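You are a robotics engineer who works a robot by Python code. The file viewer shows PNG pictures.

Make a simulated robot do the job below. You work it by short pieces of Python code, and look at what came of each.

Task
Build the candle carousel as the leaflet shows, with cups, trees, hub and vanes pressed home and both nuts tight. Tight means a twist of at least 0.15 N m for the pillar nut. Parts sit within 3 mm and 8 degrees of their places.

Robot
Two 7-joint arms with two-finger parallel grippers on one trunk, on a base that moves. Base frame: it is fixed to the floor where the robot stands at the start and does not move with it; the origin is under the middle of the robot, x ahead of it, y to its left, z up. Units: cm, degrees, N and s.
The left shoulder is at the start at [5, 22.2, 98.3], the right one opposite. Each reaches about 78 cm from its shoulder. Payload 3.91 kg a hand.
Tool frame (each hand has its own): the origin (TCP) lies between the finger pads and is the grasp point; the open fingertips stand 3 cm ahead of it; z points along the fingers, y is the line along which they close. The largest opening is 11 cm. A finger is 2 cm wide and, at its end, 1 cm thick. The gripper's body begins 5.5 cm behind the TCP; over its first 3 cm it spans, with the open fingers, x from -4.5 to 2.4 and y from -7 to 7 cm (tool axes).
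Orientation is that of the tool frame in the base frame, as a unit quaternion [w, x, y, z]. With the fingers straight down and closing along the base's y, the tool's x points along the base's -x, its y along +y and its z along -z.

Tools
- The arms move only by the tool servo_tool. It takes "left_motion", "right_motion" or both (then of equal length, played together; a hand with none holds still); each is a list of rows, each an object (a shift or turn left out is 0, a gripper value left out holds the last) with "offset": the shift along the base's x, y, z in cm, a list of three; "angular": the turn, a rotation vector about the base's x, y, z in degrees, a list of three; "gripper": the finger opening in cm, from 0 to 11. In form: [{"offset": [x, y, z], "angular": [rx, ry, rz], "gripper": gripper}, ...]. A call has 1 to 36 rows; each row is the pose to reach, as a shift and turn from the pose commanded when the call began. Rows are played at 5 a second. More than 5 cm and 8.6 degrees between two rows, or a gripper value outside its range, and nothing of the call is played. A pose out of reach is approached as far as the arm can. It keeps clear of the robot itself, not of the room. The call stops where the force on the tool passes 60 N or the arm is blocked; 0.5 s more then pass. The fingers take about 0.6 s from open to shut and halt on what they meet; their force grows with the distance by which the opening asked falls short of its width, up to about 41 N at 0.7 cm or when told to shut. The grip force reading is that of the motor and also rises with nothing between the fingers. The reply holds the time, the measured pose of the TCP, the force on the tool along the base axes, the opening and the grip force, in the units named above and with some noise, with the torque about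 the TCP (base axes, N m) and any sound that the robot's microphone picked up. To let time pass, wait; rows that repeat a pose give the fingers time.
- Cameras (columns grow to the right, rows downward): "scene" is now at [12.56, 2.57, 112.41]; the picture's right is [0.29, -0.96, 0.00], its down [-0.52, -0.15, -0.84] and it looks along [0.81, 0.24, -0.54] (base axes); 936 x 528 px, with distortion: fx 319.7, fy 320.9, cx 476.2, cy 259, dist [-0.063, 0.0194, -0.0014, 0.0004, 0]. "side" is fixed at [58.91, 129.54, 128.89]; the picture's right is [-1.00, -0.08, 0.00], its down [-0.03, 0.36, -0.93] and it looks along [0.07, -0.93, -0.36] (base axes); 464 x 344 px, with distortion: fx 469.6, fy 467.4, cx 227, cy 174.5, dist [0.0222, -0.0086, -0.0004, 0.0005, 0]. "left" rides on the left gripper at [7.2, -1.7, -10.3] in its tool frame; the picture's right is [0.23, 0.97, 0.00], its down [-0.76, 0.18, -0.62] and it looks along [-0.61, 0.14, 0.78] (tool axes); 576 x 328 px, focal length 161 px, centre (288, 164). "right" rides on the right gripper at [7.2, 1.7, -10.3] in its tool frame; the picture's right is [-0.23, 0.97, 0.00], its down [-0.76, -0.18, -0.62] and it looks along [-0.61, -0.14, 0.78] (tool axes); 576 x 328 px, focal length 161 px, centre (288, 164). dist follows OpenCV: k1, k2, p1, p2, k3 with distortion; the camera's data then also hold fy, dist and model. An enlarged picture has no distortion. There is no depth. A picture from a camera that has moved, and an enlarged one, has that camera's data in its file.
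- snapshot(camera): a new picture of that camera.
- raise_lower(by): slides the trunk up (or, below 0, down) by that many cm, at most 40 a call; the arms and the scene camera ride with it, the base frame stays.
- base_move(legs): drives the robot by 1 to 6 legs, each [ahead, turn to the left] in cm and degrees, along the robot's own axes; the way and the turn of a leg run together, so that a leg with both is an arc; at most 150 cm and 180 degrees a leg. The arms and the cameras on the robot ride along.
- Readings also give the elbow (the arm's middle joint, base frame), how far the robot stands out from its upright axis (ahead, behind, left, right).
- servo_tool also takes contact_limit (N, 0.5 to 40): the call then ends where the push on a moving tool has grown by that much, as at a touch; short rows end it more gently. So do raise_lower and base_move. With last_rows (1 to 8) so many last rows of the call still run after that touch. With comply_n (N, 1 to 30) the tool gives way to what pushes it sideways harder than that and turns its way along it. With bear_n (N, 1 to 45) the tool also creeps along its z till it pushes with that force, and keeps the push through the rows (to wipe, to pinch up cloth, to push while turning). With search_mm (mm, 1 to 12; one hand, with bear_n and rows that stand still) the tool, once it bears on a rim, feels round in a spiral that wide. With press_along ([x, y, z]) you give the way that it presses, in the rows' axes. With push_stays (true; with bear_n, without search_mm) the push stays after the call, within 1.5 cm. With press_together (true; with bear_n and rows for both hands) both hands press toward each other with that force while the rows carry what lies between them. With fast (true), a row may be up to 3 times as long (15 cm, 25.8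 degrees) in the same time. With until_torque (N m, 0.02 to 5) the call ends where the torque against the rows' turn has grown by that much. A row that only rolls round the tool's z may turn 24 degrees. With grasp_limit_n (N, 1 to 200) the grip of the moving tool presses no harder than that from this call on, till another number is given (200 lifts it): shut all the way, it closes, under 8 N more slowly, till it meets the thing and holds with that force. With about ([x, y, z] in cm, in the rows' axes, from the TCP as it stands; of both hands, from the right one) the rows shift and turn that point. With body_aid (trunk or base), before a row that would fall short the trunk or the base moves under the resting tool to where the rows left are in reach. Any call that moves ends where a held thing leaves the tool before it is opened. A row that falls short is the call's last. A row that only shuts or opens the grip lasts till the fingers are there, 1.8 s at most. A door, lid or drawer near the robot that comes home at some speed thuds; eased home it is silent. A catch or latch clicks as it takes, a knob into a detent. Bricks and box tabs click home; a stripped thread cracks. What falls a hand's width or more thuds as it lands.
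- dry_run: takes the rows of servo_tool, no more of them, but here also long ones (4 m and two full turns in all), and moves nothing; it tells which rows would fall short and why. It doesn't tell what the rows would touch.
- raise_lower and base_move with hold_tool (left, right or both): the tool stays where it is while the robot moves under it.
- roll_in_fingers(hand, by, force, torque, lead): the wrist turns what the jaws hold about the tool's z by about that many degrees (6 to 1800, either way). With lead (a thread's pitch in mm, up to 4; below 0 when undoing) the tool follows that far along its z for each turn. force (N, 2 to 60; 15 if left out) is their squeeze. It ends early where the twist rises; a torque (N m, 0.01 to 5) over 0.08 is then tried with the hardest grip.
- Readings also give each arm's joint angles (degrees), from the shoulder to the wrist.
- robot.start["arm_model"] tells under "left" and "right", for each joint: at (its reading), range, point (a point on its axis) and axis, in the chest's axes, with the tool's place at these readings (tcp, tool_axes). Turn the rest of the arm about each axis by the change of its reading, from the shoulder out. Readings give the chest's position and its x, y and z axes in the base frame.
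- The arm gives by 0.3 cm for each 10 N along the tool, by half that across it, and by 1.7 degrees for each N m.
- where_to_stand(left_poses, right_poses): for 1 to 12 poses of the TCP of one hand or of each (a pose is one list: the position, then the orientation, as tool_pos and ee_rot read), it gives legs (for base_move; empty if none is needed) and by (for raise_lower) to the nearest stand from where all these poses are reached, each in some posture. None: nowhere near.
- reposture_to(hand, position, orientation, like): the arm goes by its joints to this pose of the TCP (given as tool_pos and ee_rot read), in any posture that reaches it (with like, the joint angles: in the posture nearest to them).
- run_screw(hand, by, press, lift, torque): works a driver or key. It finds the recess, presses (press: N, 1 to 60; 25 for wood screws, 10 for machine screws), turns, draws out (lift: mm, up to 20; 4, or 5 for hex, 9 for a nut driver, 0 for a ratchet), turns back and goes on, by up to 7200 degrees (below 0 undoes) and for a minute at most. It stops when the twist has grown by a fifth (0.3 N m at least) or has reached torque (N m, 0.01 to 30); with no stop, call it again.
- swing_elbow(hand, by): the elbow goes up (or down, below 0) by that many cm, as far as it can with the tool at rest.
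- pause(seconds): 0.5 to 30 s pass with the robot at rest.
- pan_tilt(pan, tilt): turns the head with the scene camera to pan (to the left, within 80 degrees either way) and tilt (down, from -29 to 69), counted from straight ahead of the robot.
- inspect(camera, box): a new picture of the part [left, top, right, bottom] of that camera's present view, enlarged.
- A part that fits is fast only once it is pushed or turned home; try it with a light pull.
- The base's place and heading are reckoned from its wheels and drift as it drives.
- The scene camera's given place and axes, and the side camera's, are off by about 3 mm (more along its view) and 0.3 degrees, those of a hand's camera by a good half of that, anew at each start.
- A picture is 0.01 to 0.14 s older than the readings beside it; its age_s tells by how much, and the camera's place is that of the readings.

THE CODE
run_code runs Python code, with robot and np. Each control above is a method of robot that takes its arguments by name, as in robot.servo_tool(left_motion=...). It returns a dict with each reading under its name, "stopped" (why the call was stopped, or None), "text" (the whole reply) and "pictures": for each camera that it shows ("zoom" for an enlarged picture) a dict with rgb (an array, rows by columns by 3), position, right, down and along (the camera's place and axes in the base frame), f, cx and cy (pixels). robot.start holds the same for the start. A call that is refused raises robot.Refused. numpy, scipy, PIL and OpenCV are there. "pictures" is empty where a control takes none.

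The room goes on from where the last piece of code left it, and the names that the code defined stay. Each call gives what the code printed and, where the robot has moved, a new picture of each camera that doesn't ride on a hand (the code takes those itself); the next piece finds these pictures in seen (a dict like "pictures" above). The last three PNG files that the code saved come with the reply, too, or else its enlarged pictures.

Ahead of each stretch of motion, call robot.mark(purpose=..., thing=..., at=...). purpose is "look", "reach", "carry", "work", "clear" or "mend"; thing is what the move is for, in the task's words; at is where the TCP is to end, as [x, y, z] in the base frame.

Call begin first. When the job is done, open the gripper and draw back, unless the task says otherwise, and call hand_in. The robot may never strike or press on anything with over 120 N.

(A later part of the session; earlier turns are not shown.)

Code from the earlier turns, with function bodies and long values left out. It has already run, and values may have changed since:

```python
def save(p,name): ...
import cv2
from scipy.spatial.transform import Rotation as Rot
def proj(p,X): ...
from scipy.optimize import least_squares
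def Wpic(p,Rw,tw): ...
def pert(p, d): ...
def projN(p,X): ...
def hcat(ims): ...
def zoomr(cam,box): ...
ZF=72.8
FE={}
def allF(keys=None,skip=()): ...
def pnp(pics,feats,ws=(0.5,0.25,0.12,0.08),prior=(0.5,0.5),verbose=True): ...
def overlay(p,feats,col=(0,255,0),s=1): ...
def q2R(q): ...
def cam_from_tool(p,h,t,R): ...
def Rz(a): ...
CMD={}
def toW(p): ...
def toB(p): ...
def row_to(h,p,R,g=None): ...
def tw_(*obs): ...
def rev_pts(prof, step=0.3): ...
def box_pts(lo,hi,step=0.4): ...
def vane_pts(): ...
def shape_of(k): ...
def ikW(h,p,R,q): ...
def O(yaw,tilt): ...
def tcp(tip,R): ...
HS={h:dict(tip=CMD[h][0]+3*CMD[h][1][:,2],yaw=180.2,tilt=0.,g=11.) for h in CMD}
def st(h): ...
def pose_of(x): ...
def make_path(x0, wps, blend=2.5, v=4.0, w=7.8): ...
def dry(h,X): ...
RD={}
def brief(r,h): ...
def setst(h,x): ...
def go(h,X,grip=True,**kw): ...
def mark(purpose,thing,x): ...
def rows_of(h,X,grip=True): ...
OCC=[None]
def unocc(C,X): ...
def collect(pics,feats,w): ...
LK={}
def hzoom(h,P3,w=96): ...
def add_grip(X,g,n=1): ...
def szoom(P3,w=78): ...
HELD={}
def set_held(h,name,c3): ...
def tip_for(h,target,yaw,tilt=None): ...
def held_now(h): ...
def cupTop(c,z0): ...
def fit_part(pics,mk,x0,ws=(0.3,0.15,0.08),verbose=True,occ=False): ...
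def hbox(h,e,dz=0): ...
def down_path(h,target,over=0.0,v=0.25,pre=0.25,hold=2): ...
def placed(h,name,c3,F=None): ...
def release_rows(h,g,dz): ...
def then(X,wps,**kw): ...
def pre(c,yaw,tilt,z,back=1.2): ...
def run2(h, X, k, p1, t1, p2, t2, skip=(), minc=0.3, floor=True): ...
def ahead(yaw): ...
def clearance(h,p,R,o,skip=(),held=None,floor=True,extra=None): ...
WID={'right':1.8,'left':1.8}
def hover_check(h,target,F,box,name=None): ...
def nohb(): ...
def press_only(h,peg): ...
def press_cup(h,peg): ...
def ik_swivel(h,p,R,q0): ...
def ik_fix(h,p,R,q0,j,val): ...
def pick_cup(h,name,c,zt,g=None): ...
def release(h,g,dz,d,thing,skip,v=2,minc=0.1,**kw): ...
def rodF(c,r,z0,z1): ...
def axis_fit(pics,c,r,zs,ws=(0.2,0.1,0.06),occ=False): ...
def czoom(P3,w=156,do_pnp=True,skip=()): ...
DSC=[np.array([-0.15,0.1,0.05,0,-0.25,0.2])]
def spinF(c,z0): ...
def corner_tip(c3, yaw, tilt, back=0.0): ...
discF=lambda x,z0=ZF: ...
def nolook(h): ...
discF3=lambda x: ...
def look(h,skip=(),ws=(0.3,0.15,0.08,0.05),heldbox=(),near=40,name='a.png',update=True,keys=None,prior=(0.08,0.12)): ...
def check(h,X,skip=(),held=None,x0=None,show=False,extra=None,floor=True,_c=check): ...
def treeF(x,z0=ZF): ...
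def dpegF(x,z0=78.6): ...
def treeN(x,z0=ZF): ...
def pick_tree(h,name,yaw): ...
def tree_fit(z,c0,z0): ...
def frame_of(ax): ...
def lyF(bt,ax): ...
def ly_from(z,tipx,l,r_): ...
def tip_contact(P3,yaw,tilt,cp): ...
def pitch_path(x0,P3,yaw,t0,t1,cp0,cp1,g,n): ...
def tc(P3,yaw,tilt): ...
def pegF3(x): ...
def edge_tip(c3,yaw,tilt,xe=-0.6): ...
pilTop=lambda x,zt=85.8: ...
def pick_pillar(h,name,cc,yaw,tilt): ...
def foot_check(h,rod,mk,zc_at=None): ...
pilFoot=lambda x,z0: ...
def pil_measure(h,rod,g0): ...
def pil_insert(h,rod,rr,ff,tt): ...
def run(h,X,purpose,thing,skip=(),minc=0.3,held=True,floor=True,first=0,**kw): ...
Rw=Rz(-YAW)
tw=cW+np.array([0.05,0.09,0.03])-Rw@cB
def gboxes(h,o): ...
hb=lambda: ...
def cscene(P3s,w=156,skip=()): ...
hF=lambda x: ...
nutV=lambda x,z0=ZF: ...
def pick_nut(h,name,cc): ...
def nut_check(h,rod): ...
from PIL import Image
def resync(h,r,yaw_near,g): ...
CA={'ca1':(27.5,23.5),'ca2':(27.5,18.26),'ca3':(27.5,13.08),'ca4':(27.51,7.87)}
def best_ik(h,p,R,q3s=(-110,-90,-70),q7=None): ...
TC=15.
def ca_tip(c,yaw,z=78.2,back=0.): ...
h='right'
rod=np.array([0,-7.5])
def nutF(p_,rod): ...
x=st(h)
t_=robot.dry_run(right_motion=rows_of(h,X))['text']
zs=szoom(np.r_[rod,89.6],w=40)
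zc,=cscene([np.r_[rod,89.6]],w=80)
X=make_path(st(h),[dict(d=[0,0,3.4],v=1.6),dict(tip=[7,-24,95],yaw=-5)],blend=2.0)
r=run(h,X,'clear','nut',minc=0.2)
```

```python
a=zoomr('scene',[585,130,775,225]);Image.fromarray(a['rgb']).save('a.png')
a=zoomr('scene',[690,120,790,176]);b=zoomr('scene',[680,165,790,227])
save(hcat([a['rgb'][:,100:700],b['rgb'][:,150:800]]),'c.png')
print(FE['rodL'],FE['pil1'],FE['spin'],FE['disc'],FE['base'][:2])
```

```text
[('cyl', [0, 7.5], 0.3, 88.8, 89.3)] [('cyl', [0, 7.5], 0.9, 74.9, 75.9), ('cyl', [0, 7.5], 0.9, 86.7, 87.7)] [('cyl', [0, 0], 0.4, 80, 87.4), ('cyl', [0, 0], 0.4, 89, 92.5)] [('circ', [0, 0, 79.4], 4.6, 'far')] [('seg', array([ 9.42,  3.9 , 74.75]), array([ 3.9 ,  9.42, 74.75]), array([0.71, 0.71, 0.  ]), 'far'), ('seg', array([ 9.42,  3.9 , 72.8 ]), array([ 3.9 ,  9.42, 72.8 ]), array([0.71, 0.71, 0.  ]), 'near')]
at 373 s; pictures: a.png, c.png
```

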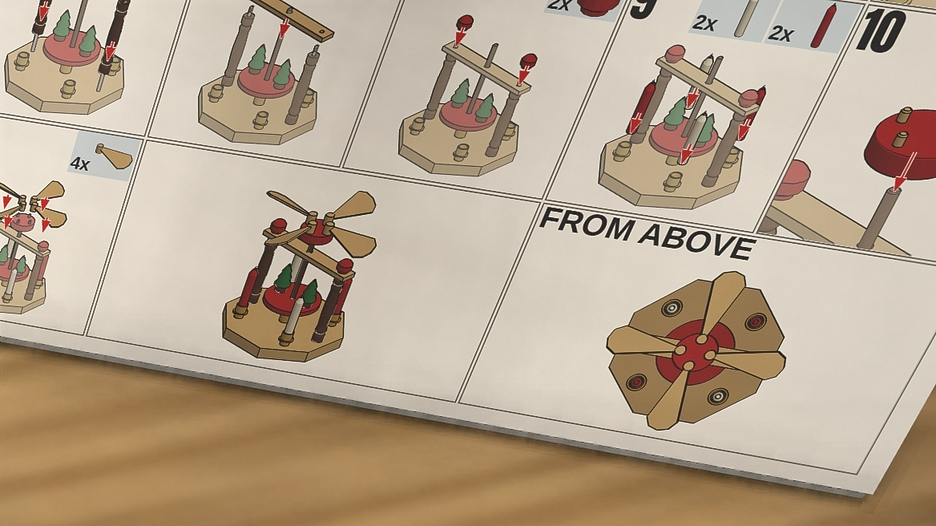

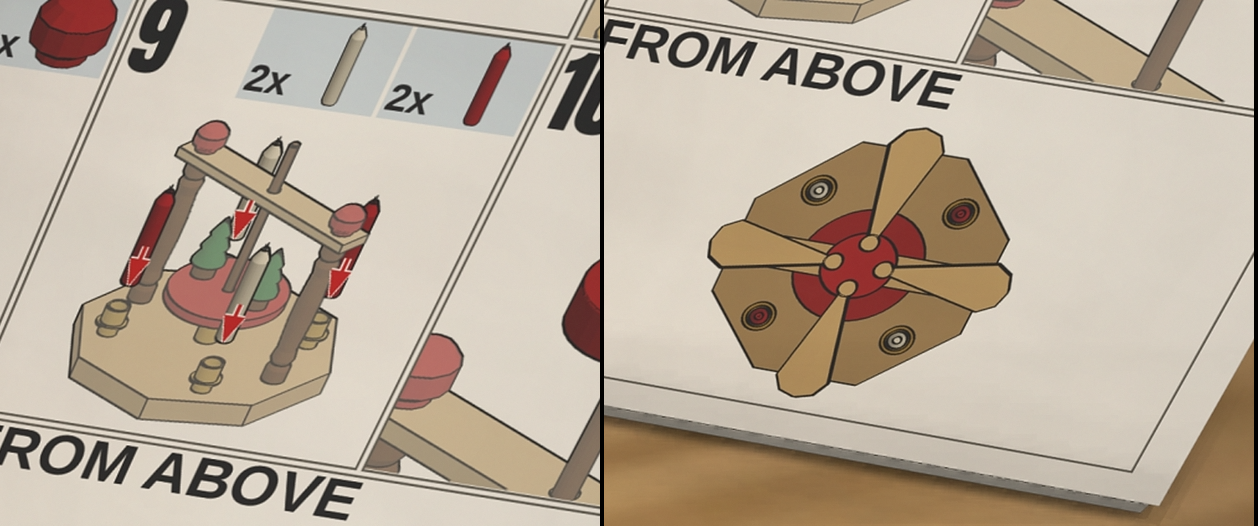

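```python
for k in('rodL','rodR','nutL'):FE.pop(k,None)
CAR=['base','cup1','cup2','cup3','cup4','pil1','pil2'];TR=[k for k in FE if k not in CAR+['disc','spin']]
print(TR)
def moveF(f,d):
    R=Rz(d[2]);t=np.array([d[0],d[1],0.])
    def mv(p):
        p=np.array(p,float);q=R@np.r_[p,0][:3]+t;return q[:len(p)]
    if f[0]=='seg':return ('seg',mv(f[1]),mv(f[2]))+((R@np.array(f[3]),f[4]) if len(f)>3 else ())
    return (f[0],mv(f[1]))+tuple(f[2:])
def scene_tiles(P3s,w=120):
    full=pert(Wpic(robot.snapshot(camera='scene')['pictures']['scene'],Rw,tw),DSC[0]);pics=[]
    for P3 in P3s:
        m=proj(full,P3);hh=w*528/936;pics.append(pert(Wpic(zoomr('scene',[m[0]-w/2,m[1]-hh/2,m[0]+w/2,m[1]+hh/2]),Rw,tw),DSC[0]))
    return pics
OCC[0]=None
sp=scene_tiles([[4,0,77],[-5,0,76],[-4,18,74],[10,18,74],[27,16,76],[20,-9,74]],w=150)
d,spw=pnp(sp,allF(TR),ws=(0.3,0.15,0.08,0.05),prior=(0.15,0.15))
sd=[szoom(P,w=78) for P in([0,0,77],)]
def fit_rigid(pics,feats,d0=np.zeros(3),ws=(0.25,0.12,0.07)):
    d=np.array(d0,float)
    for w in ws:
        obs=collect(pics,[moveF(f,d) for f in feats],w)
        def r(e):
            o=[]
            for p,(X,m,n) in zip(pics,obs):
                if len(X)==0:continue
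                Y=(X-[d[0],d[1],0])@Rz(e[2]).T+[d[0]+e[0],d[1]+e[1],0]
                o.append(((projN(p,Y)-m)*n).sum(1)*((X-p['position'])@p['along'])/p['f'])
            return np.concatenate(o)
        s=least_squares(r,np.zeros(3),loss='cauchy',f_scale=w/5);d=d+s.x
    print('rigid',np.round(d,3).tolist(),'n',len(s.fun),'med',round(np.median(np.abs(s.fun)),3));return d
dS=fit_rigid(spw[:2],allF(CAR));dD=fit_rigid(sd,allF(CAR));dB=fit_rigid(spw[:2]+sd,allF(CAR))
F=[moveF(f,dB) for f in allF(CAR)]
save(hcat([overlay(spw[1],F)[:,150:800],overlay(sd[0],F,s=1.5)]),'b.png')
```

```text
['hub', 'v1', 'v2', 'v3', 'v4', 'ca1', 'ca2', 'ca3', 'ca4', 'stand']
pnp [-0.01 -0.1   0.    0.11 -0.01  0.03] n 449 med 0.015
rigid [-0.03, -0.052, -0.476] n 334 med 0.018
rigid [-0.041, -0.025, -0.342] n 190 med 0.018
rigid [-0.036, -0.052, -0.479] n 472 med 0.021
at 373 s; pictures: b.png
```

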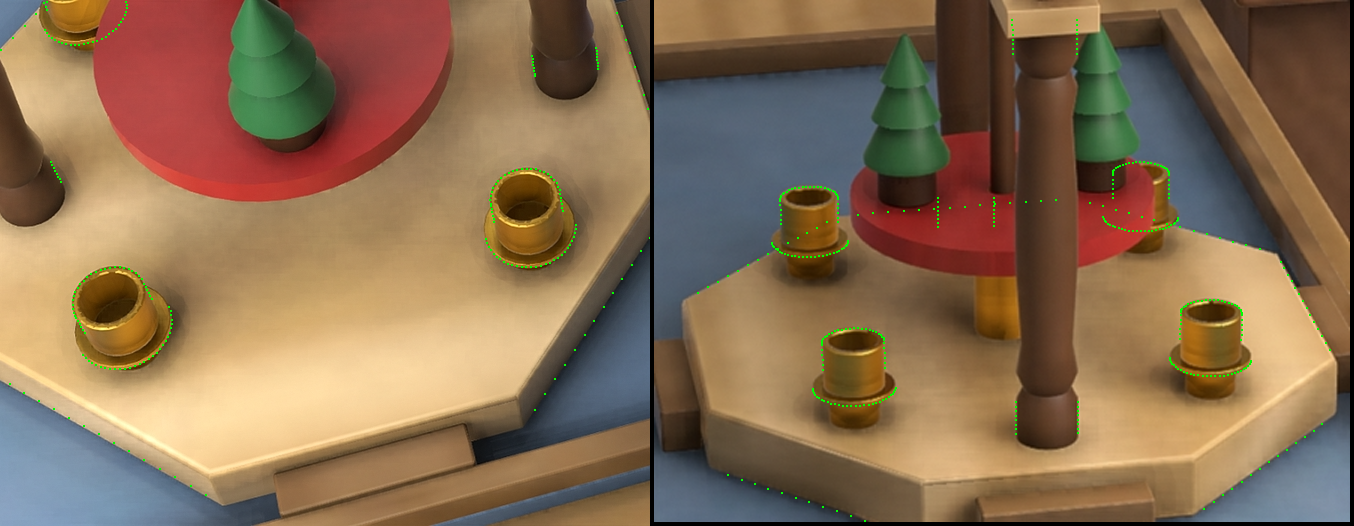

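```python
dB=np.array([-0.036,-0.045,-0.44])
for k in CAR+['disc','spin']:FE[k]=[moveF(f,dB) for f in FE[k]]
CUP={k:np.array(FE[k][0][1][:2]) for k in('cup1','cup2','cup3','cup4')};print(CUP)
h='left';WID[h]=0
look(h,name='a.png');z=hzoom(h,np.r_[CA['ca4'],79],w=110)
caF=lambda x,z0=ZF:[('cyl',x,0.7,z0+2.3,z0+7.4)]
zs=szoom(np.r_[CA['ca4'],79]);zc,=cscene([np.r_[CA['ca4'],79]],w=90)
save(hcat([overlay(z,caF(CA['ca4'])),overlay(zc,caF(CA['ca4']))[:,250:700],overlay(zs,caF(CA['ca4']))]),'b.png')
```

```text
{'cup1': array([-5.3,  5.3]), 'cup2': array([ 5.23, -5.39]), 'cup3': array([5.31, 5.22]), 'cup4': array([-5.38, -5.31])}
pnp [ 0.   -0.31  0.17  1.22  0.02  0.46] n 296 med 0.014
tip seen [26.497, 8.107, 83.378] minus believed [0.002, -0.035, 0.155] tiles 5
pnp [-0.    0.06  0.01 -0.08  0.01  0.  ] n 975 med 0.014
at 373 s; pictures: a.png, b.png
```

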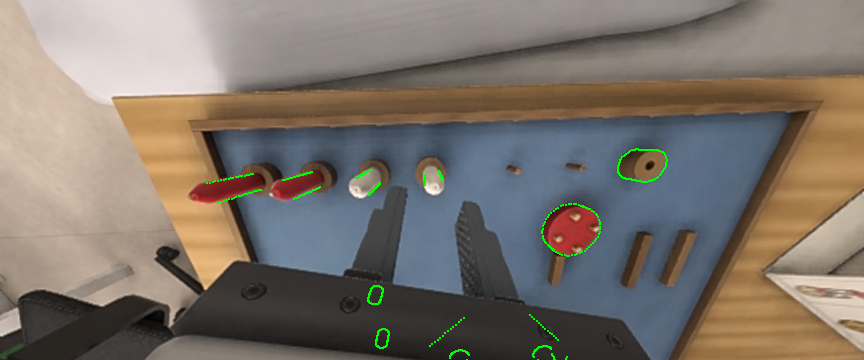

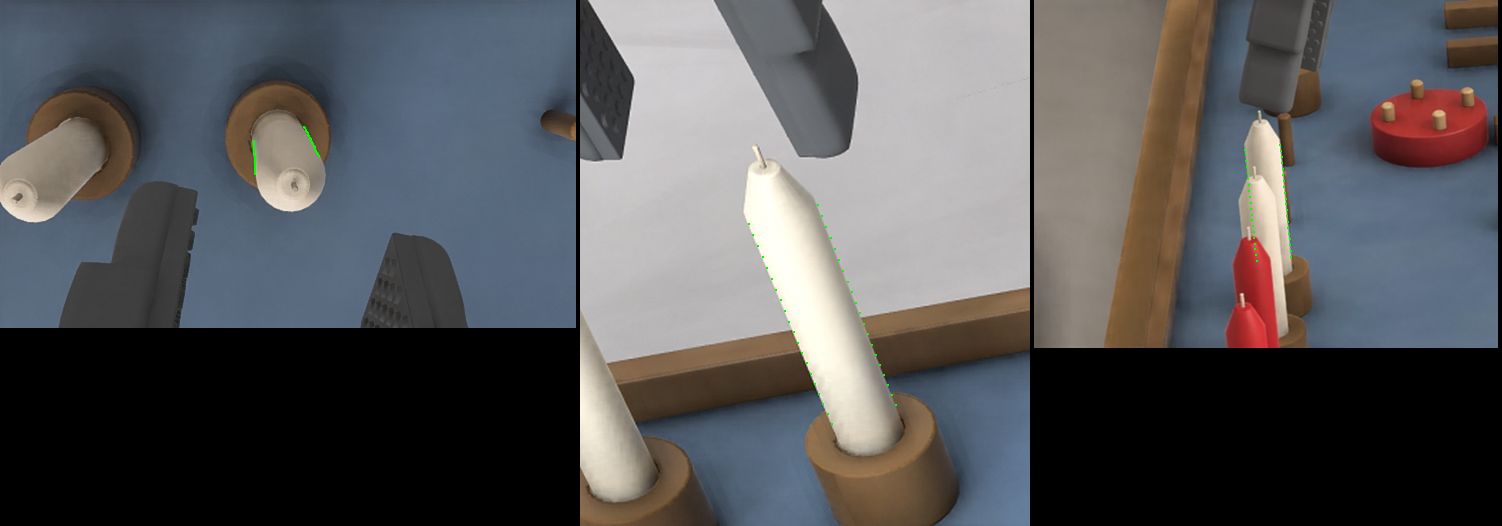

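```python
def rot_err(h):
    R=Rw@q2R(RD[h+'_ee_rot']);return np.degrees(Rot.from_matrix(R@O(HS[h]['yaw'],HS[h]['tilt']).T).as_rotvec())
print(rot_err('left'),rot_err('right'))
print(np.degrees(Rot.from_matrix(LK['R']@O(-15,15).T).as_rotvec()))
```

```text
[0.63 0.02 0.49] [1.   0.4  0.27]
[1.22 0.02 0.46]
at 373 s; pictures: none, as the robot has not moved
```

```python
ERR={}
def rows_of(h,X,grip=True):
    R=O(HS[h]['yaw'],HS[h]['tilt'])
    if h in ERR:R=Rot.from_rotvec(np.radians(ERR[h])).as_matrix()@R
    CMD[h][0],CMD[h][1]=tcp(HS[h]['tip'],R),R
    rows=[row_to(h,*pose_of(x),g=round(float(np.clip(x[5],0,11)),2) if grip else None) for x in X]
    prev=np.zeros(3)
    for r in rows:
        a=np.array(r['angular']);n=np.linalg.norm(a)
        if n>90:
            b=a*(n-360)/n
            if np.linalg.norm(b-prev)<np.linalg.norm(a-prev):a=b
        r['angular']=[float(t) for t in a];prev=a
    return rows
_go0=go
def go(h,X,grip=True,**kw):
    r=_go0(h,X,grip,**kw);ERR.pop(h,None);return r
ERR['left']=np.array([0.8,0.0,0.47]);HS[h]['tip'][2]=83.28
def pick_ca(name,yaw=-15):
    h='left';WID[h]=1.4;c=CA[name]
    X=make_path(st(h),[dict(tip=ca_tip(c,yaw,back=1.4),v=1.6),dict(tip=ca_tip(c,yaw),v=0.8)],blend=1.5);X=add_grip(np.vstack([X,X[-1]]),0)
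    r=run(h,X,'reach','candle',skip=(name,),minc=0.2,grasp_limit_n=15);HS[h]['g']=0.
    print(rot_err(h));look(h,name=None,skip=(name,),update=False)
    z=hzoom(h,np.r_[c,78],w=120);zs=szoom(np.r_[c,78]);zc,=cscene([np.r_[c,78]],w=100,skip=(name,))
    save(hcat([overlay(z,caF(c))[:,100:476],overlay(zc,caF(c))[:,250:700],overlay(zs,caF(c),s=1.5)[:,150:550]]),'b.png');return z,zc,zs
z,zc,zs=pick_ca('ca4')
```

```text
8 rows; tight (cm,row): {('finger', 'ca3'): (1.14, 6)}
t 376.3 stopped None | tip [27.77  7.87 78.14] F [0.4  0.72 0.5 ] T [ 0.   -0.03  0.01] open 1.27 grip 12.7
  q [74.2, 25.1, -73.7, 42.0, -111.0, 71.0, 18.4] elbow [ -2.92  23.28 102.28] chest [-43.16   0.88 109.  ]
   ["left joints allow a turn about the tool's z of: [190.0, -160.0]", 'stops so far: 1']
[-0.32 -0.21  0.03]
pnp [ 0.    0.06 -0.    0.03  0.04  0.01] n 239 med 0.009
tip seen [27.788, 7.865, 78.201] minus believed [-0.007, 0.072, 0.001] tiles 6
pnp [ 0.    0.03 -0.   -0.05  0.    0.02] n 914 med 0.014
at 376 s; pictures: scene, side, b.png
```

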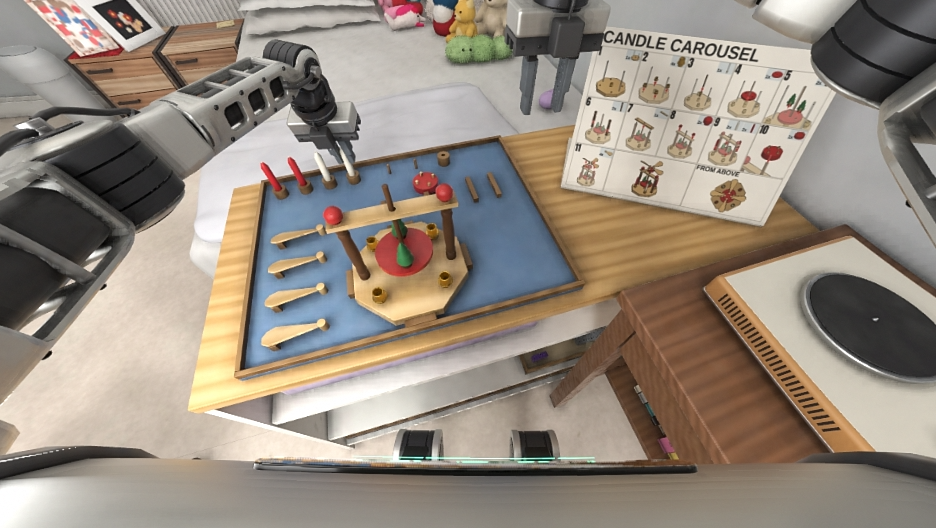

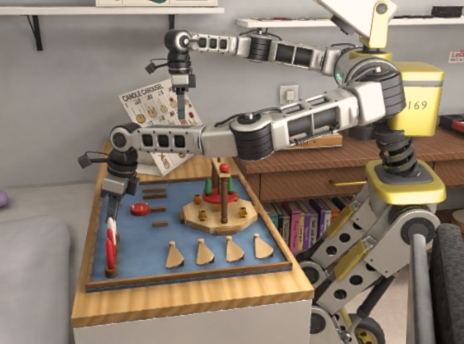

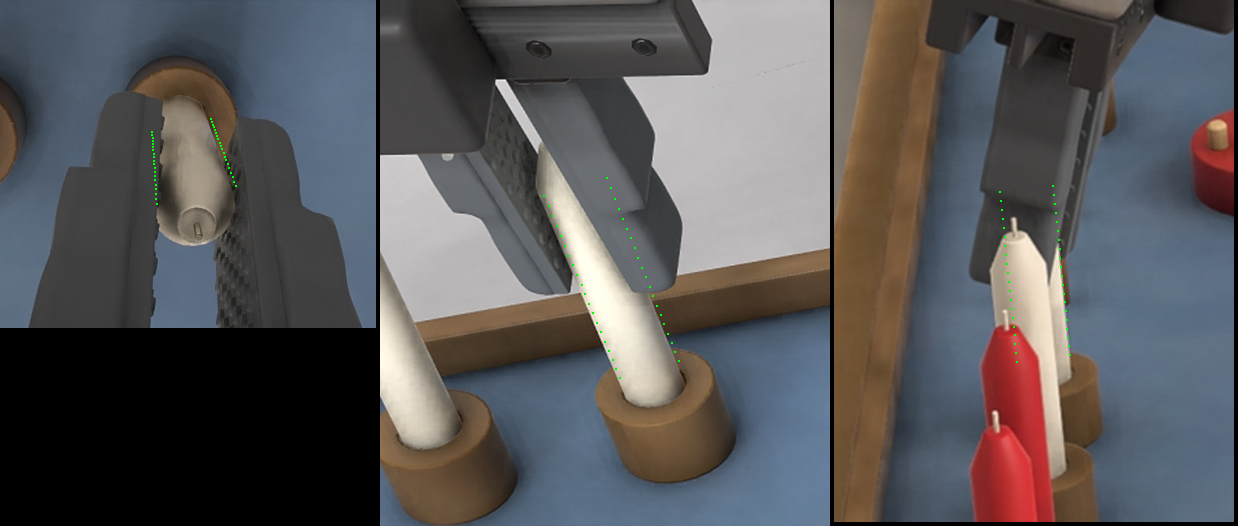

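```python
def hold_ca(name):
    h='left';nolook(h);set_held(h,name,np.r_[CA[name],ZF])
def cup_fit(cup,pics):
    f=lambda x:[('circ',[x[0],x[1],77.26],0.9,'far'),('cyl',x,0.9,76.4,77.2),('circ',[x[0],x[1],75.78],1.2,'near')]
    return fit_part(pics,f,CUP[cup],(0.12,0.07),occ=True)
def ca_view(cup,upd=False):
    h='left';c=CUP[cup]
    look(h,name=None,update=upd,heldbox=[('held',HELD[h]['pt']+HELD[h]['axis']*4.2,np.array([0.75,0.75,4.3]),Rot.from_euler('y',TC,degrees=True).as_matrix())])
    p_=held_now(h);print('held',p_,'cup',c)
    z=hzoom(h,np.r_[c,77.5],w=60);zs=szoom(np.r_[c,78.5],w=50);zc,=cscene([np.r_[c,78.5]],w=90);OCC[0]=None
    F=[('cyl',p_,0.7,p_[2]+.1,p_[2]+4.5),('circ',p_,0.7,'near'),('circ',np.r_[c,77.26],0.9,'all')]
    save(hcat([overlay(z,F,s=1.6)[:,230:700],overlay(zc,F)[:,250:700],overlay(zs,F,s=1.5)[:,150:550]]),'b.png');return p_,z,zc,zs
hold_ca('ca4');c=CUP['cup3']
X=make_path(st(h),[dict(d=[0,0,2.6],v=1.2),dict(tip=[24,7.6,84.5],yaw=-28),dict(tip=tip_for(h,np.r_[c+[2.2,0.3],79.2],-140),yaw=-138),dict(tip=tip_for(h,np.r_[c,78.8],-145),yaw=-145,v=1.6),dict(tip=tip_for(h,np.r_[c,77.9],-145),v=0.8)],blend=1.8)
r=run(h,X,'carry','candle',skip=('stands',),minc=0.3)
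p_,z,zc,zs=ca_view('cup3')
```

```text
held at (tool) [-1.68 -0.    8.14]
23 rows; tight (cm,row): {('held', 'cup3'): (0.6, 23)}
t 381.2 stopped None | tip [ 4.97  5.13 83.17] F [-0.05 -0.19  0.1 ] T [0.04 0.01 0.05] open 1.27 grip 12.6
  q [71.7, 44.2, -72.5, 91.8, -88.0, 93.0, -82.1] elbow [ -5.42  32.79 102.54] chest [-43.16   0.89 109.  ]
   ["left joints allow a turn about the tool's z of: [90.0, -250.0]", 'stops so far: 1']
pnp [-0.02  0.1  -0.1   0.31  0.05 -0.1 ] n 319 med 0.015
tip seen [5.045, 5.221, 83.217] minus believed [-0.021, 0.173, -0.083] tiles 5
held [ 5.28  5.42 77.82] cup [5.31 5.22]
pnp [ 0.05  0.02  0.03 -0.06  0.05  0.06] n 882 med 0.014
at 381 s; pictures: scene, side, b.png
```

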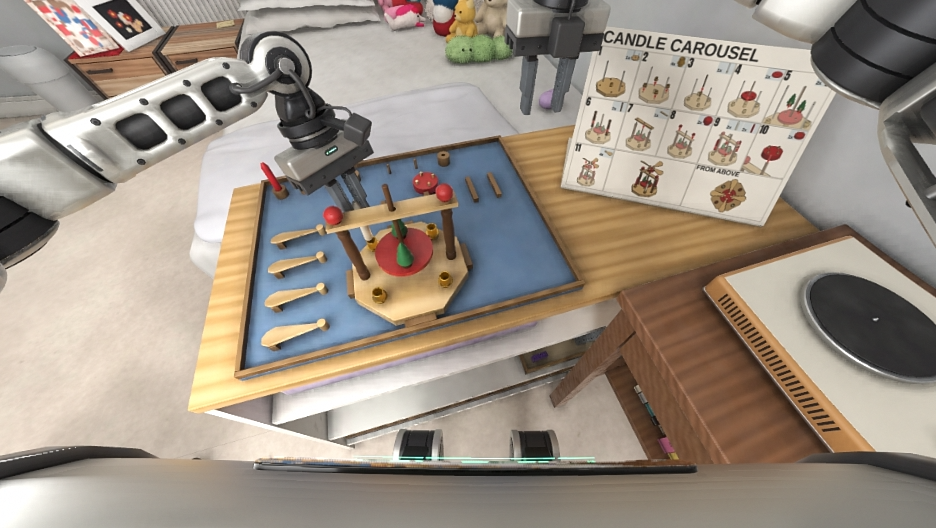

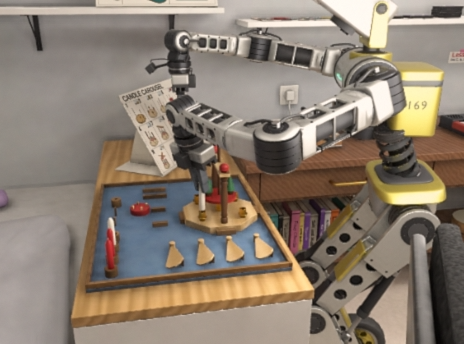

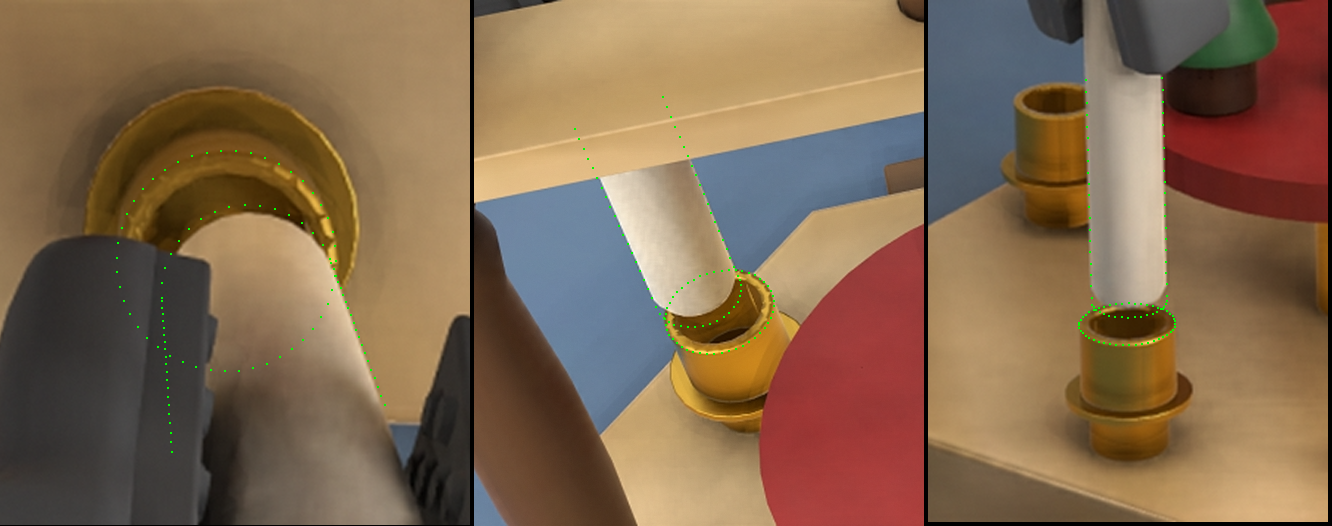

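```python
def ca_fit(p_,pics,z0=0.4,z1=2.5):return fit_part(pics,lambda x:[('cyl',x,0.7,p_[2]+z0,p_[2]+z1)],p_[:2],(0.15,0.08))
pf=ca_fit(p_,[zc,zs])
def ca_down(cup,pxy,zb,skip=()):
    h='left';d=CUP[cup]-np.array(pxy);print('shift',d)
    X=make_path(st(h),[dict(d=[d[0],d[1],-(zb-77.6)],n=1.5),dict(d=[0,0,-0.6],v=0.2),dict(d=[0,0,-0.8],v=0.4),dict(d=[0,0,-0.6],v=0.15)],blend=1.0)
    mark('carry','candle',X[-1]);r=go(h,X,contact_limit=3.5)
    c=CUP[cup];zs=szoom(np.r_[c,79.5],w=60);zc,=cscene([np.r_[c,79.5]],w=110);nolook(h);z=hzoom(h,np.r_[c,77.5],w=60)
    save(hcat([cv2.resize(z['rgb'],None,fx=1.6,fy=1.6)[:,230:700],zc['rgb'][:,250:700],cv2.resize(zs['rgb'],None,fx=1.5,fy=1.5)[:,150:550]]),'b.png');return r
z0_=toW(RD['left_tool_pos'])[2]
r=ca_down('cup3',(pf+p_[:2])/2,77.95);print('went down',z0_-toW(RD['left_tool_pos'])[2])
```

```text
fit [5.285, 5.401] n 80 med 0.006
shift [ 0.02 -0.19]
t 384.1 stopped stopped in row 12 (left hand): the force on the tool changed by as much as was asked; the commanded pose now lies on the row's line, as far along as the tool got | tip [ 5.07  5.13 81.23] F [-1.05 -0.44  1.1 ] T [-0.01 -0.02  0.03] open 1.27 grip 12.3
  q [69.8, 43.5, -73.4, 90.8, -89.6, 90.9, -82.9] elbow [ -5.58  32.82 101.8 ] chest [-43.16   0.88 109.  ]
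   ["left joints allow a turn about the tool's z of: [80.0, -250.0]", 'stops so far: 1', "stopped in row 12 (left hand): the force on the tool changed by as much as was asked; the commanded pose now lies on the row's line, as far along as the tool got"]
pnp [ 0.04  0.01  0.03 -0.04  0.04  0.05] n 928 med 0.014
went down 1.9399999999999977
at 384 s; pictures: scene, side, b.png
```

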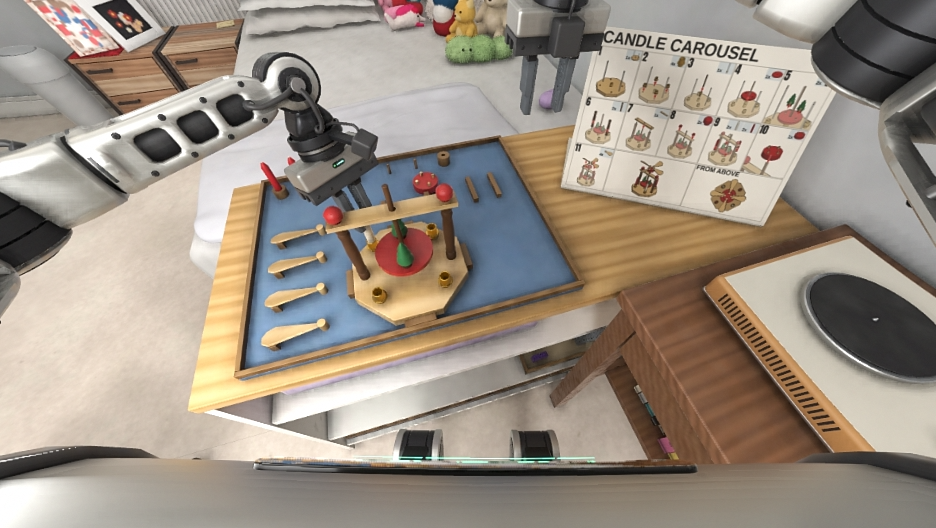

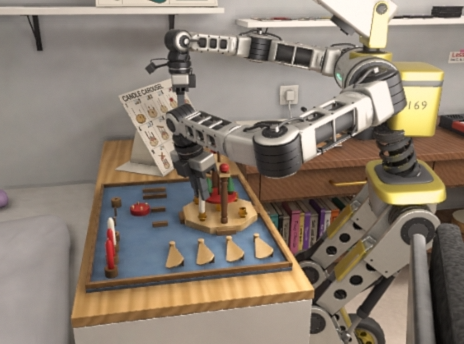

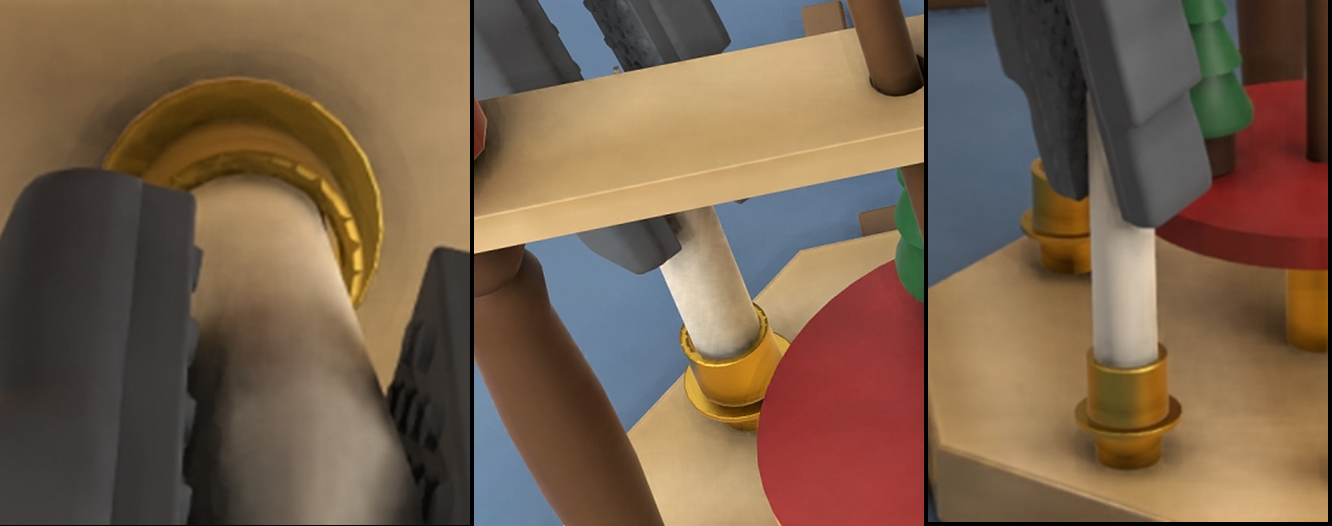

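```python
def let_go_ca(name,cup):
    h='left';HS[h]['tip']=tip_for(h,np.r_[CUP[cup],75.9],HS[h]['yaw'])
    placed(h,name,np.r_[CUP[cup],75.9],[('cyl',CUP[cup].copy(),0.7,77.8,83.2)])
    R=O(HS[h]['yaw'],TC);x=st(h);x[5]=3.0
    X=then(np.array([x]),[dict(d=-R[:,2]*4.4,v=2)],blend=1.5)
    return run(h,X,'clear','candle',skip=(name,),minc=0.3)
def fetch_ca(name,via=(),yaw=-15):
    h='left';WID[h]=1.4;c=CA[name]
    X=make_path(st(h),list(via)+[dict(tip=ca_tip(c,yaw,back=6.0),yaw=yaw,g=3.2),dict(tip=ca_tip(c,yaw,back=1.4),v=2.0),dict(tip=ca_tip(c,yaw),v=0.8)],blend=1.8);X=add_grip(np.vstack([X,X[-1]]),0)
    o=check(h,X[:-4],skip=());assert min(a[0] for a in o)>0.3
    r=run(h,X,'reach','candle',skip=(name,),minc=0.4,grasp_limit_n=15);HS[h]['g']=0.
    print(rot_err(h));look(h,name=None,skip=(name,),update=False)
    z=hzoom(h,np.r_[c,78],w=120);zs=szoom(np.r_[c,78]);zc,=cscene([np.r_[c,78]],w=100,skip=(name,))
    save(hcat([overlay(z,caF(c))[:,100:476],overlay(zc,caF(c))[:,250:700],overlay(zs,caF(c),s=1.5)[:,150:550]]),'b.png');return z,zc,zs
r=let_go_ca('ca4','cup3')
z,zc,zs=fetch_ca('ca3',via=[dict(d=[3,1.2,1.0],yaw=-135)])
```

```text
5 rows; tight (cm,row): {('body', 'nutL'): (1.29, 1)}
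t 385.8 stopped None | tip [ 5.86  5.55 85.48] F [ 0.46 -0.23 -0.2 ] T [ 0.02 -0.01 -0.03] open 2.98 grip 0.0
  q [74.0, 44.0, -71.3, 90.0, -86.5, 95.9, -83.0] elbow [ -5.42  32.52 103.3 ] chest [-43.16   0.88 109.  ]
   ["left joints allow a turn about the tool's z of: [80.0, -250.0]", 'stops so far: 1']
21 rows; tight (cm,row): {('finger', 'ca3'): (0.9, 20)}
25 rows; tight (cm,row): {('finger', 'ca2'): (1.12, 23)}
t 392.7 stopped None | tip [27.84 13.   78.06] F [-0.23  1.82 -0.2 ] T [ 0.07 -0.03 -0.01] open 1.29 grip 12.0
  q [72.4, 32.0, -71.5, 46.5, -110.7, 71.6, 15.2] elbow [ -3.71  26.73 101.74] chest [-43.16   0.89 109.  ]
   ["left joints allow a turn about the tool's z of: [180.0, -160.0]", 'stops so far: 1']
[-0.13 -0.03 -0.18]
pnp [ 0.1  -0.25 -0.    0.46  0.27 -0.13] n 193 med 0.01
tip seen [27.819, 12.879, 78.211] minus believed [0.034, -0.125, 0.011] tiles 5
pnp [-0.    0.01 -0.02 -0.01 -0.01  0.01] n 880 med 0.018
at 393 s; pictures: scene, side, b.png
```

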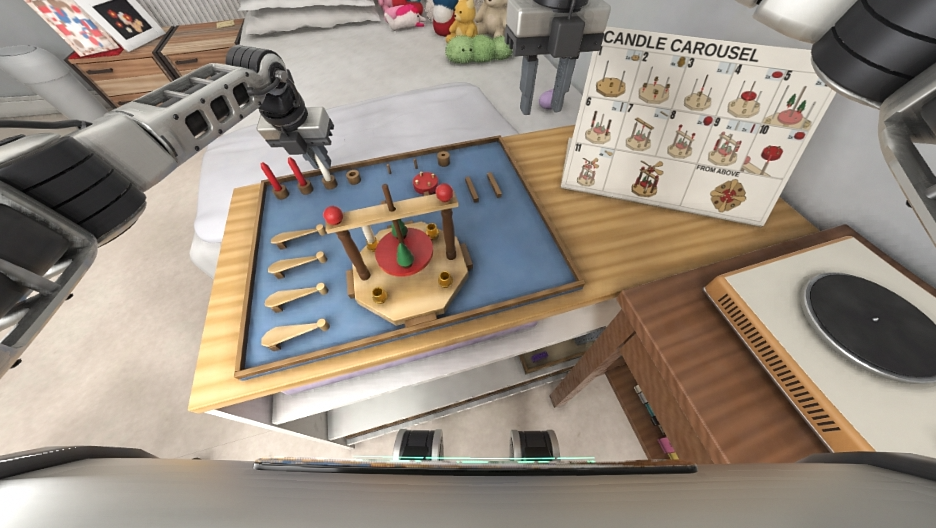

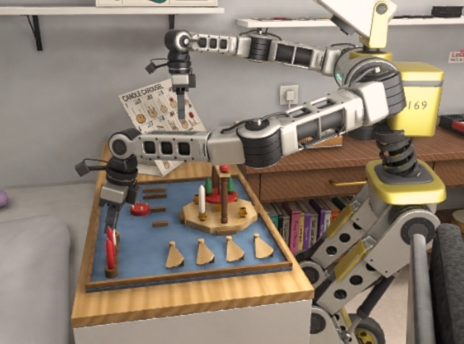

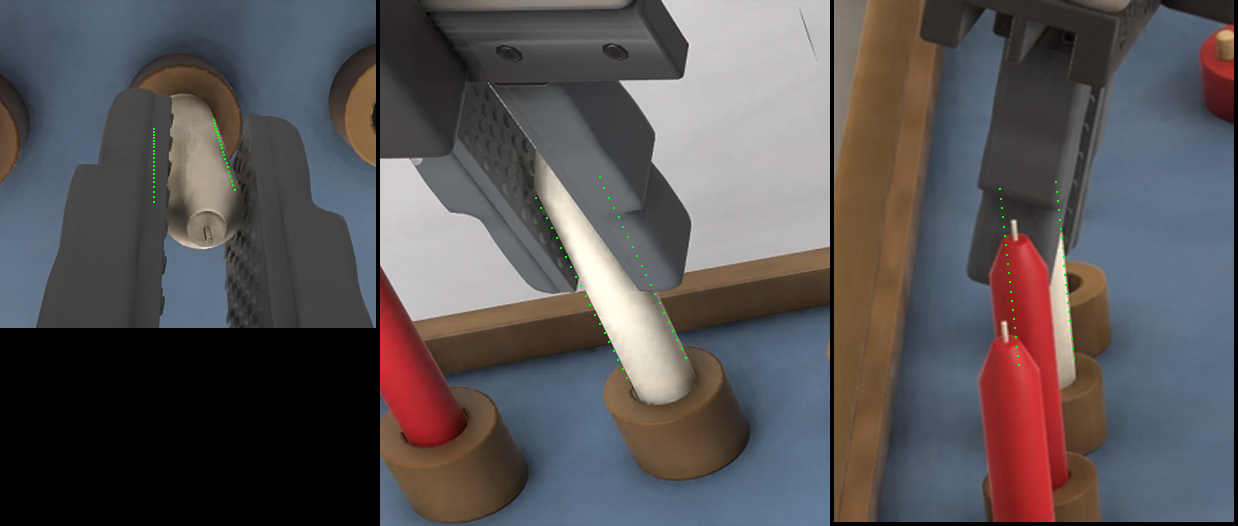

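```python
hold_ca('ca3');c=CUP['cup4'];HS[h]['tip']=HS[h]['tip']+[0,-0.13,0]
T_=lambda p,yaw=-15:tip_for(h,p,yaw)
X=make_path(st(h),[dict(tip=T_(np.r_[CA['ca3'],75.4]),v=1.2),dict(tip=T_([24,11,79.5])),dict(tip=T_([6,-1.8,90.8])),dict(tip=T_([-3.6,-4.6,90.8])),dict(tip=T_(np.r_[c,87]),v=3),dict(tip=T_(np.r_[c,79.2]),v=3),dict(tip=T_(np.r_[c,77.9]),v=0.9)],blend=1.8)
r=run(h,X,'carry','candle',skip=('stands',),minc=0.3)
p_,z,zc,zs=ca_view('cup4')
```

```text
held at (tool) [-1.68 -0.    8.14]
20 rows; tight (cm,row): {('held', 'cup4'): (0.6, 20)}
t 397.0 stopped None | tip [-5.15 -5.34 83.17] F [-0.39 -0.31  1.2 ] T [ 0.01 -0.01 -0.02] open 1.29 grip 13.1
  q [81.8, 26.9, -91.6, 120.0, -114.1, 90.4, 95.2] elbow [ -2.52  23.6  105.34] chest [-43.16   0.88 109.03]
   ["left joints allow a turn about the tool's z of: [270.0, -90.0]", 'stops so far: 1']
pnp [ 0.01 -0.01 -0.26  0.02 -0.03 -0.12] n 309 med 0.013
tip seen [-5.079, -5.378, 83.042] minus believed [0.016, 0.005, -0.258] tiles 6
held [-5.36 -5.3  77.64] cup [-5.38 -5.31]
pnp [ 0.02  0.03 -0.06 -0.01  0.01 -0.  ] n 532 med 0.02
at 397 s; pictures: scene, side, b.png
```

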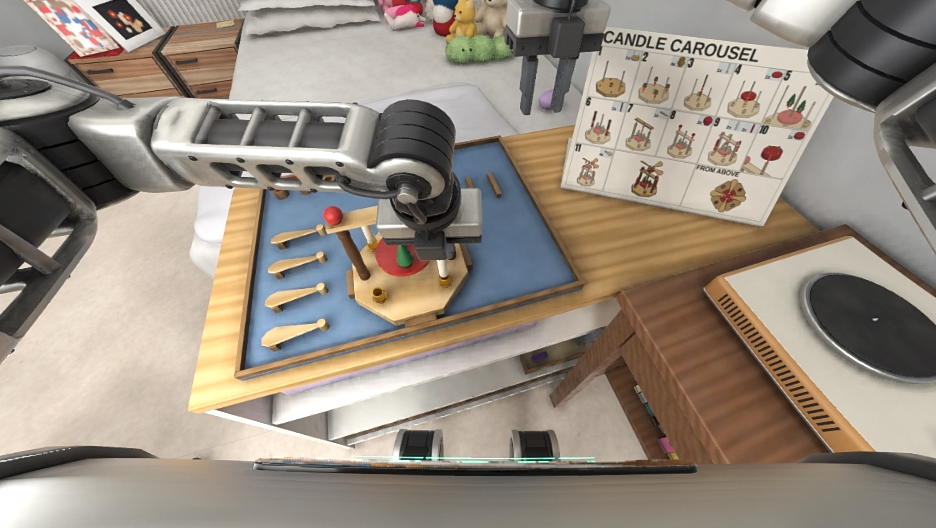

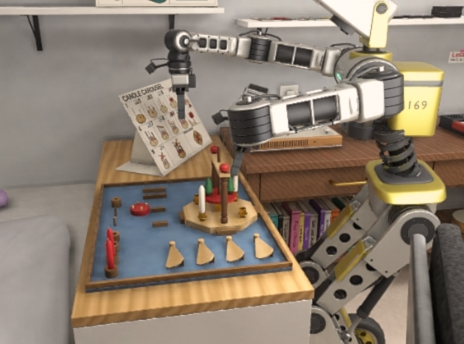

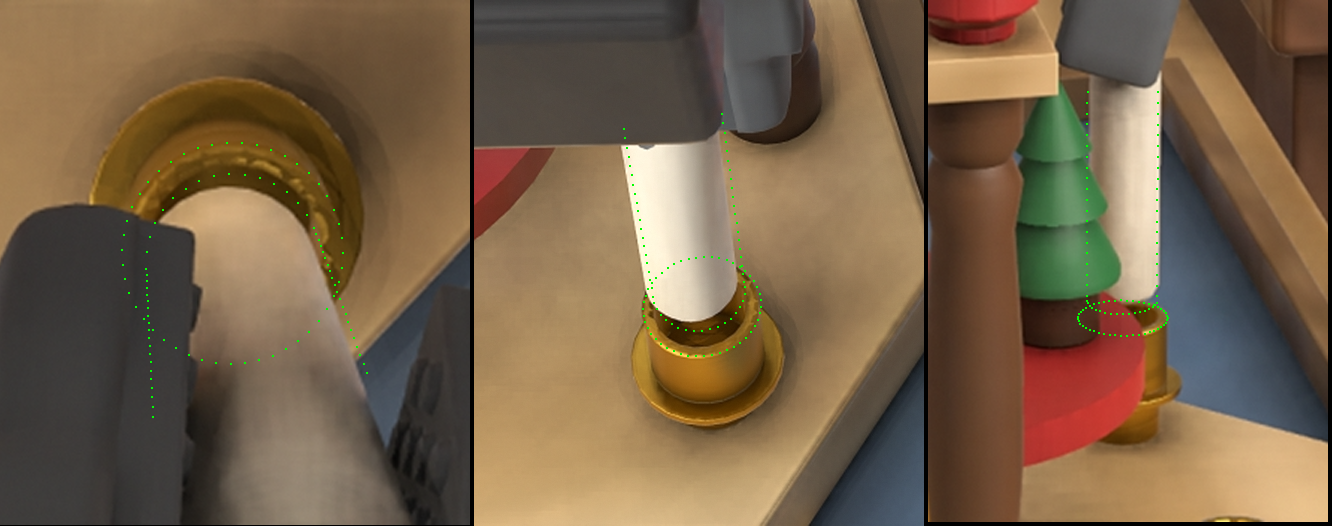

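```python
pf=ca_fit(p_,[zc,zs],0.6,2.5);OCC[0]=None;cf=cup_fit('cup4',[zc])
z0_=toW(RD['left_tool_pos'])[2]
r=ca_down('cup4',(2*pf+p_[:2])/3,77.8);print('went down',z0_-toW(RD['left_tool_pos'])[2])
```

```text
fit [-5.396, -5.214] n 66 med 0.004
fit [-5.424, -5.282] n 61 med 0.01
shift [ 0.01 -0.06]
t 399.6 stopped None | tip [-5.03 -5.35 81.28] F [0.5  0.69 2.5 ] T [ 0.02  0.06 -0.01] open 1.29 grip 12.5
  q [79.6, 26.6, -93.5, 119.0, -117.1, 88.7, 95.3] elbow [ -2.77  23.97 104.42] chest [-43.17   0.88 109.04]
   ["left joints allow a turn about the tool's z of: [280.0, -100.0]", 'stops so far: 1']
pnp [-0.    0.05  0.   -0.11  0.    0.09] n 491 med 0.014
went down 1.8900000000000006
at 400 s; pictures: scene, side, b.png
```

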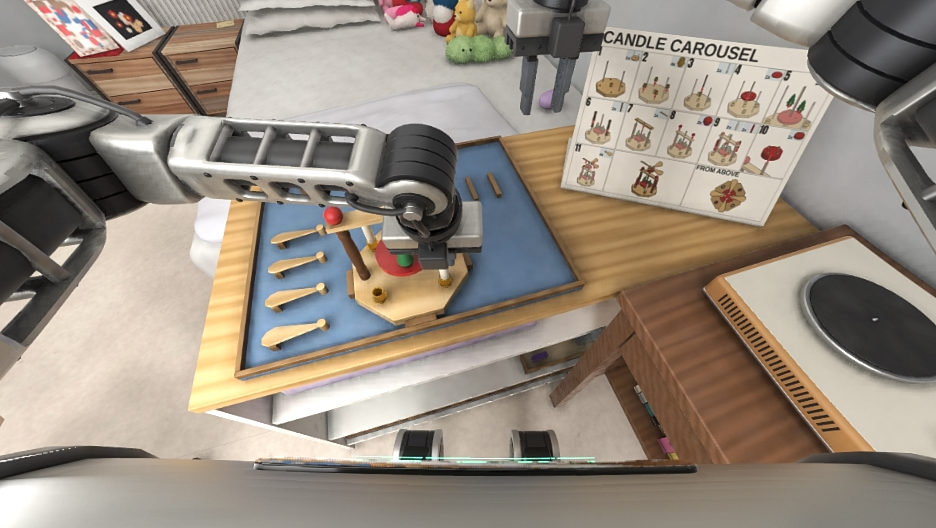

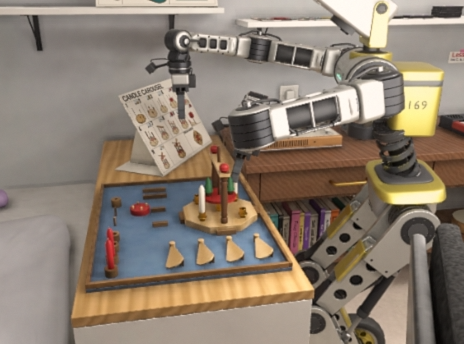

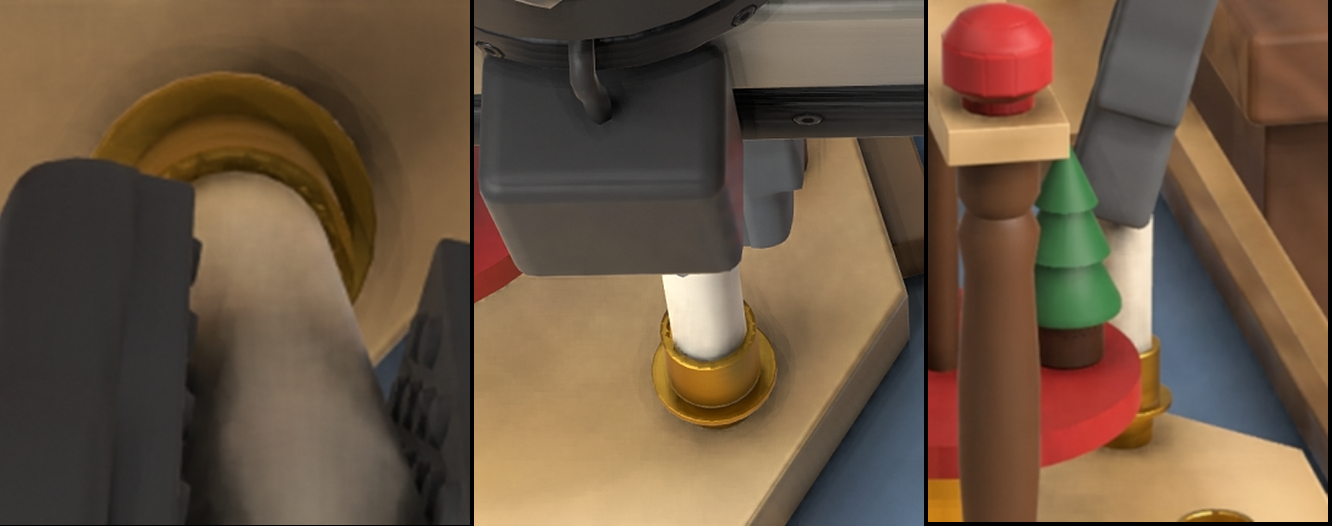

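```python
def let_go_ca(name,cup,dz=0.):
    h='left';HS[h]['tip']=tip_for(h,np.r_[CUP[cup],75.9-dz],HS[h]['yaw'])
    placed(h,name,np.r_[CUP[cup],75.9],[('cyl',CUP[cup].copy(),0.7,77.8,83.2)])
    R=O(HS[h]['yaw'],TC);x=st(h);x[5]=3.0;x[2]+=dz
    X=then(np.array([x]),[dict(d=-R[:,2]*4.4,v=2)],blend=1.5)
    return run(h,X,'clear','candle',skip=(name,),minc=0.3)
r=let_go_ca('ca3','cup4',dz=0.2)
z,zc,zs=fetch_ca('ca2',via=[dict(tip=[-5.2,-4.6,92.5]),dict(tip=[-2.0,-2.5,95.2],v=3),dict(tip=[5,2.5,94.5])])
```

```text
5 rows; tight (cm,row): {}
t 401.1 stopped None | tip [-6.05 -5.09 85.4 ] F [-0.38 -1.04  0.6 ] T [ 0.01 -0.04  0.  ] open 2.99 grip 0.1
  q [84.8, 26.7, -89.8, 122.7, -110.1, 92.7, 97.3] elbow [ -2.13  23.49 106.51] chest [-43.17   0.72 108.87]
   ["left joints allow a turn about the tool's z of: [270.0, -80.0]", 'stops so far: 1']
17 rows; tight (cm,row): {('finger', 'ca2'): (0.9, 16)}
21 rows; tight (cm,row): {('finger', 'ca1'): (1.17, 19)}
t 407.1 stopped None | tip [27.78 18.08 77.9 ] F [ 0.14 -0.25 -0.6 ] T [ 0.03 -0.02  0.01] open 1.31 grip 12.5
  q [75.5, 38.9, -81.0, 47.7, -100.9, 67.5, 10.9] elbow [ -4.23  30.21 103.23] chest [-43.19   0.78 109.15]
   ["left joints allow a turn about the tool's z of: [180.0, -160.0]", 'stops so far: 1']
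[-0.19  0.12 -0.31]
pnp [ 0.01  0.12 -0.22 -0.29 -0.05 -0.17] n 171 med 0.009
tip seen [27.802, 18.24, 77.977] minus believed [0.017, 0.056, -0.223] tiles 3
pnp [ 0.01  0.03  0.01 -0.06  0.01  0.05] n 858 med 0.014
at 407 s; pictures: scene, side, b.png
```

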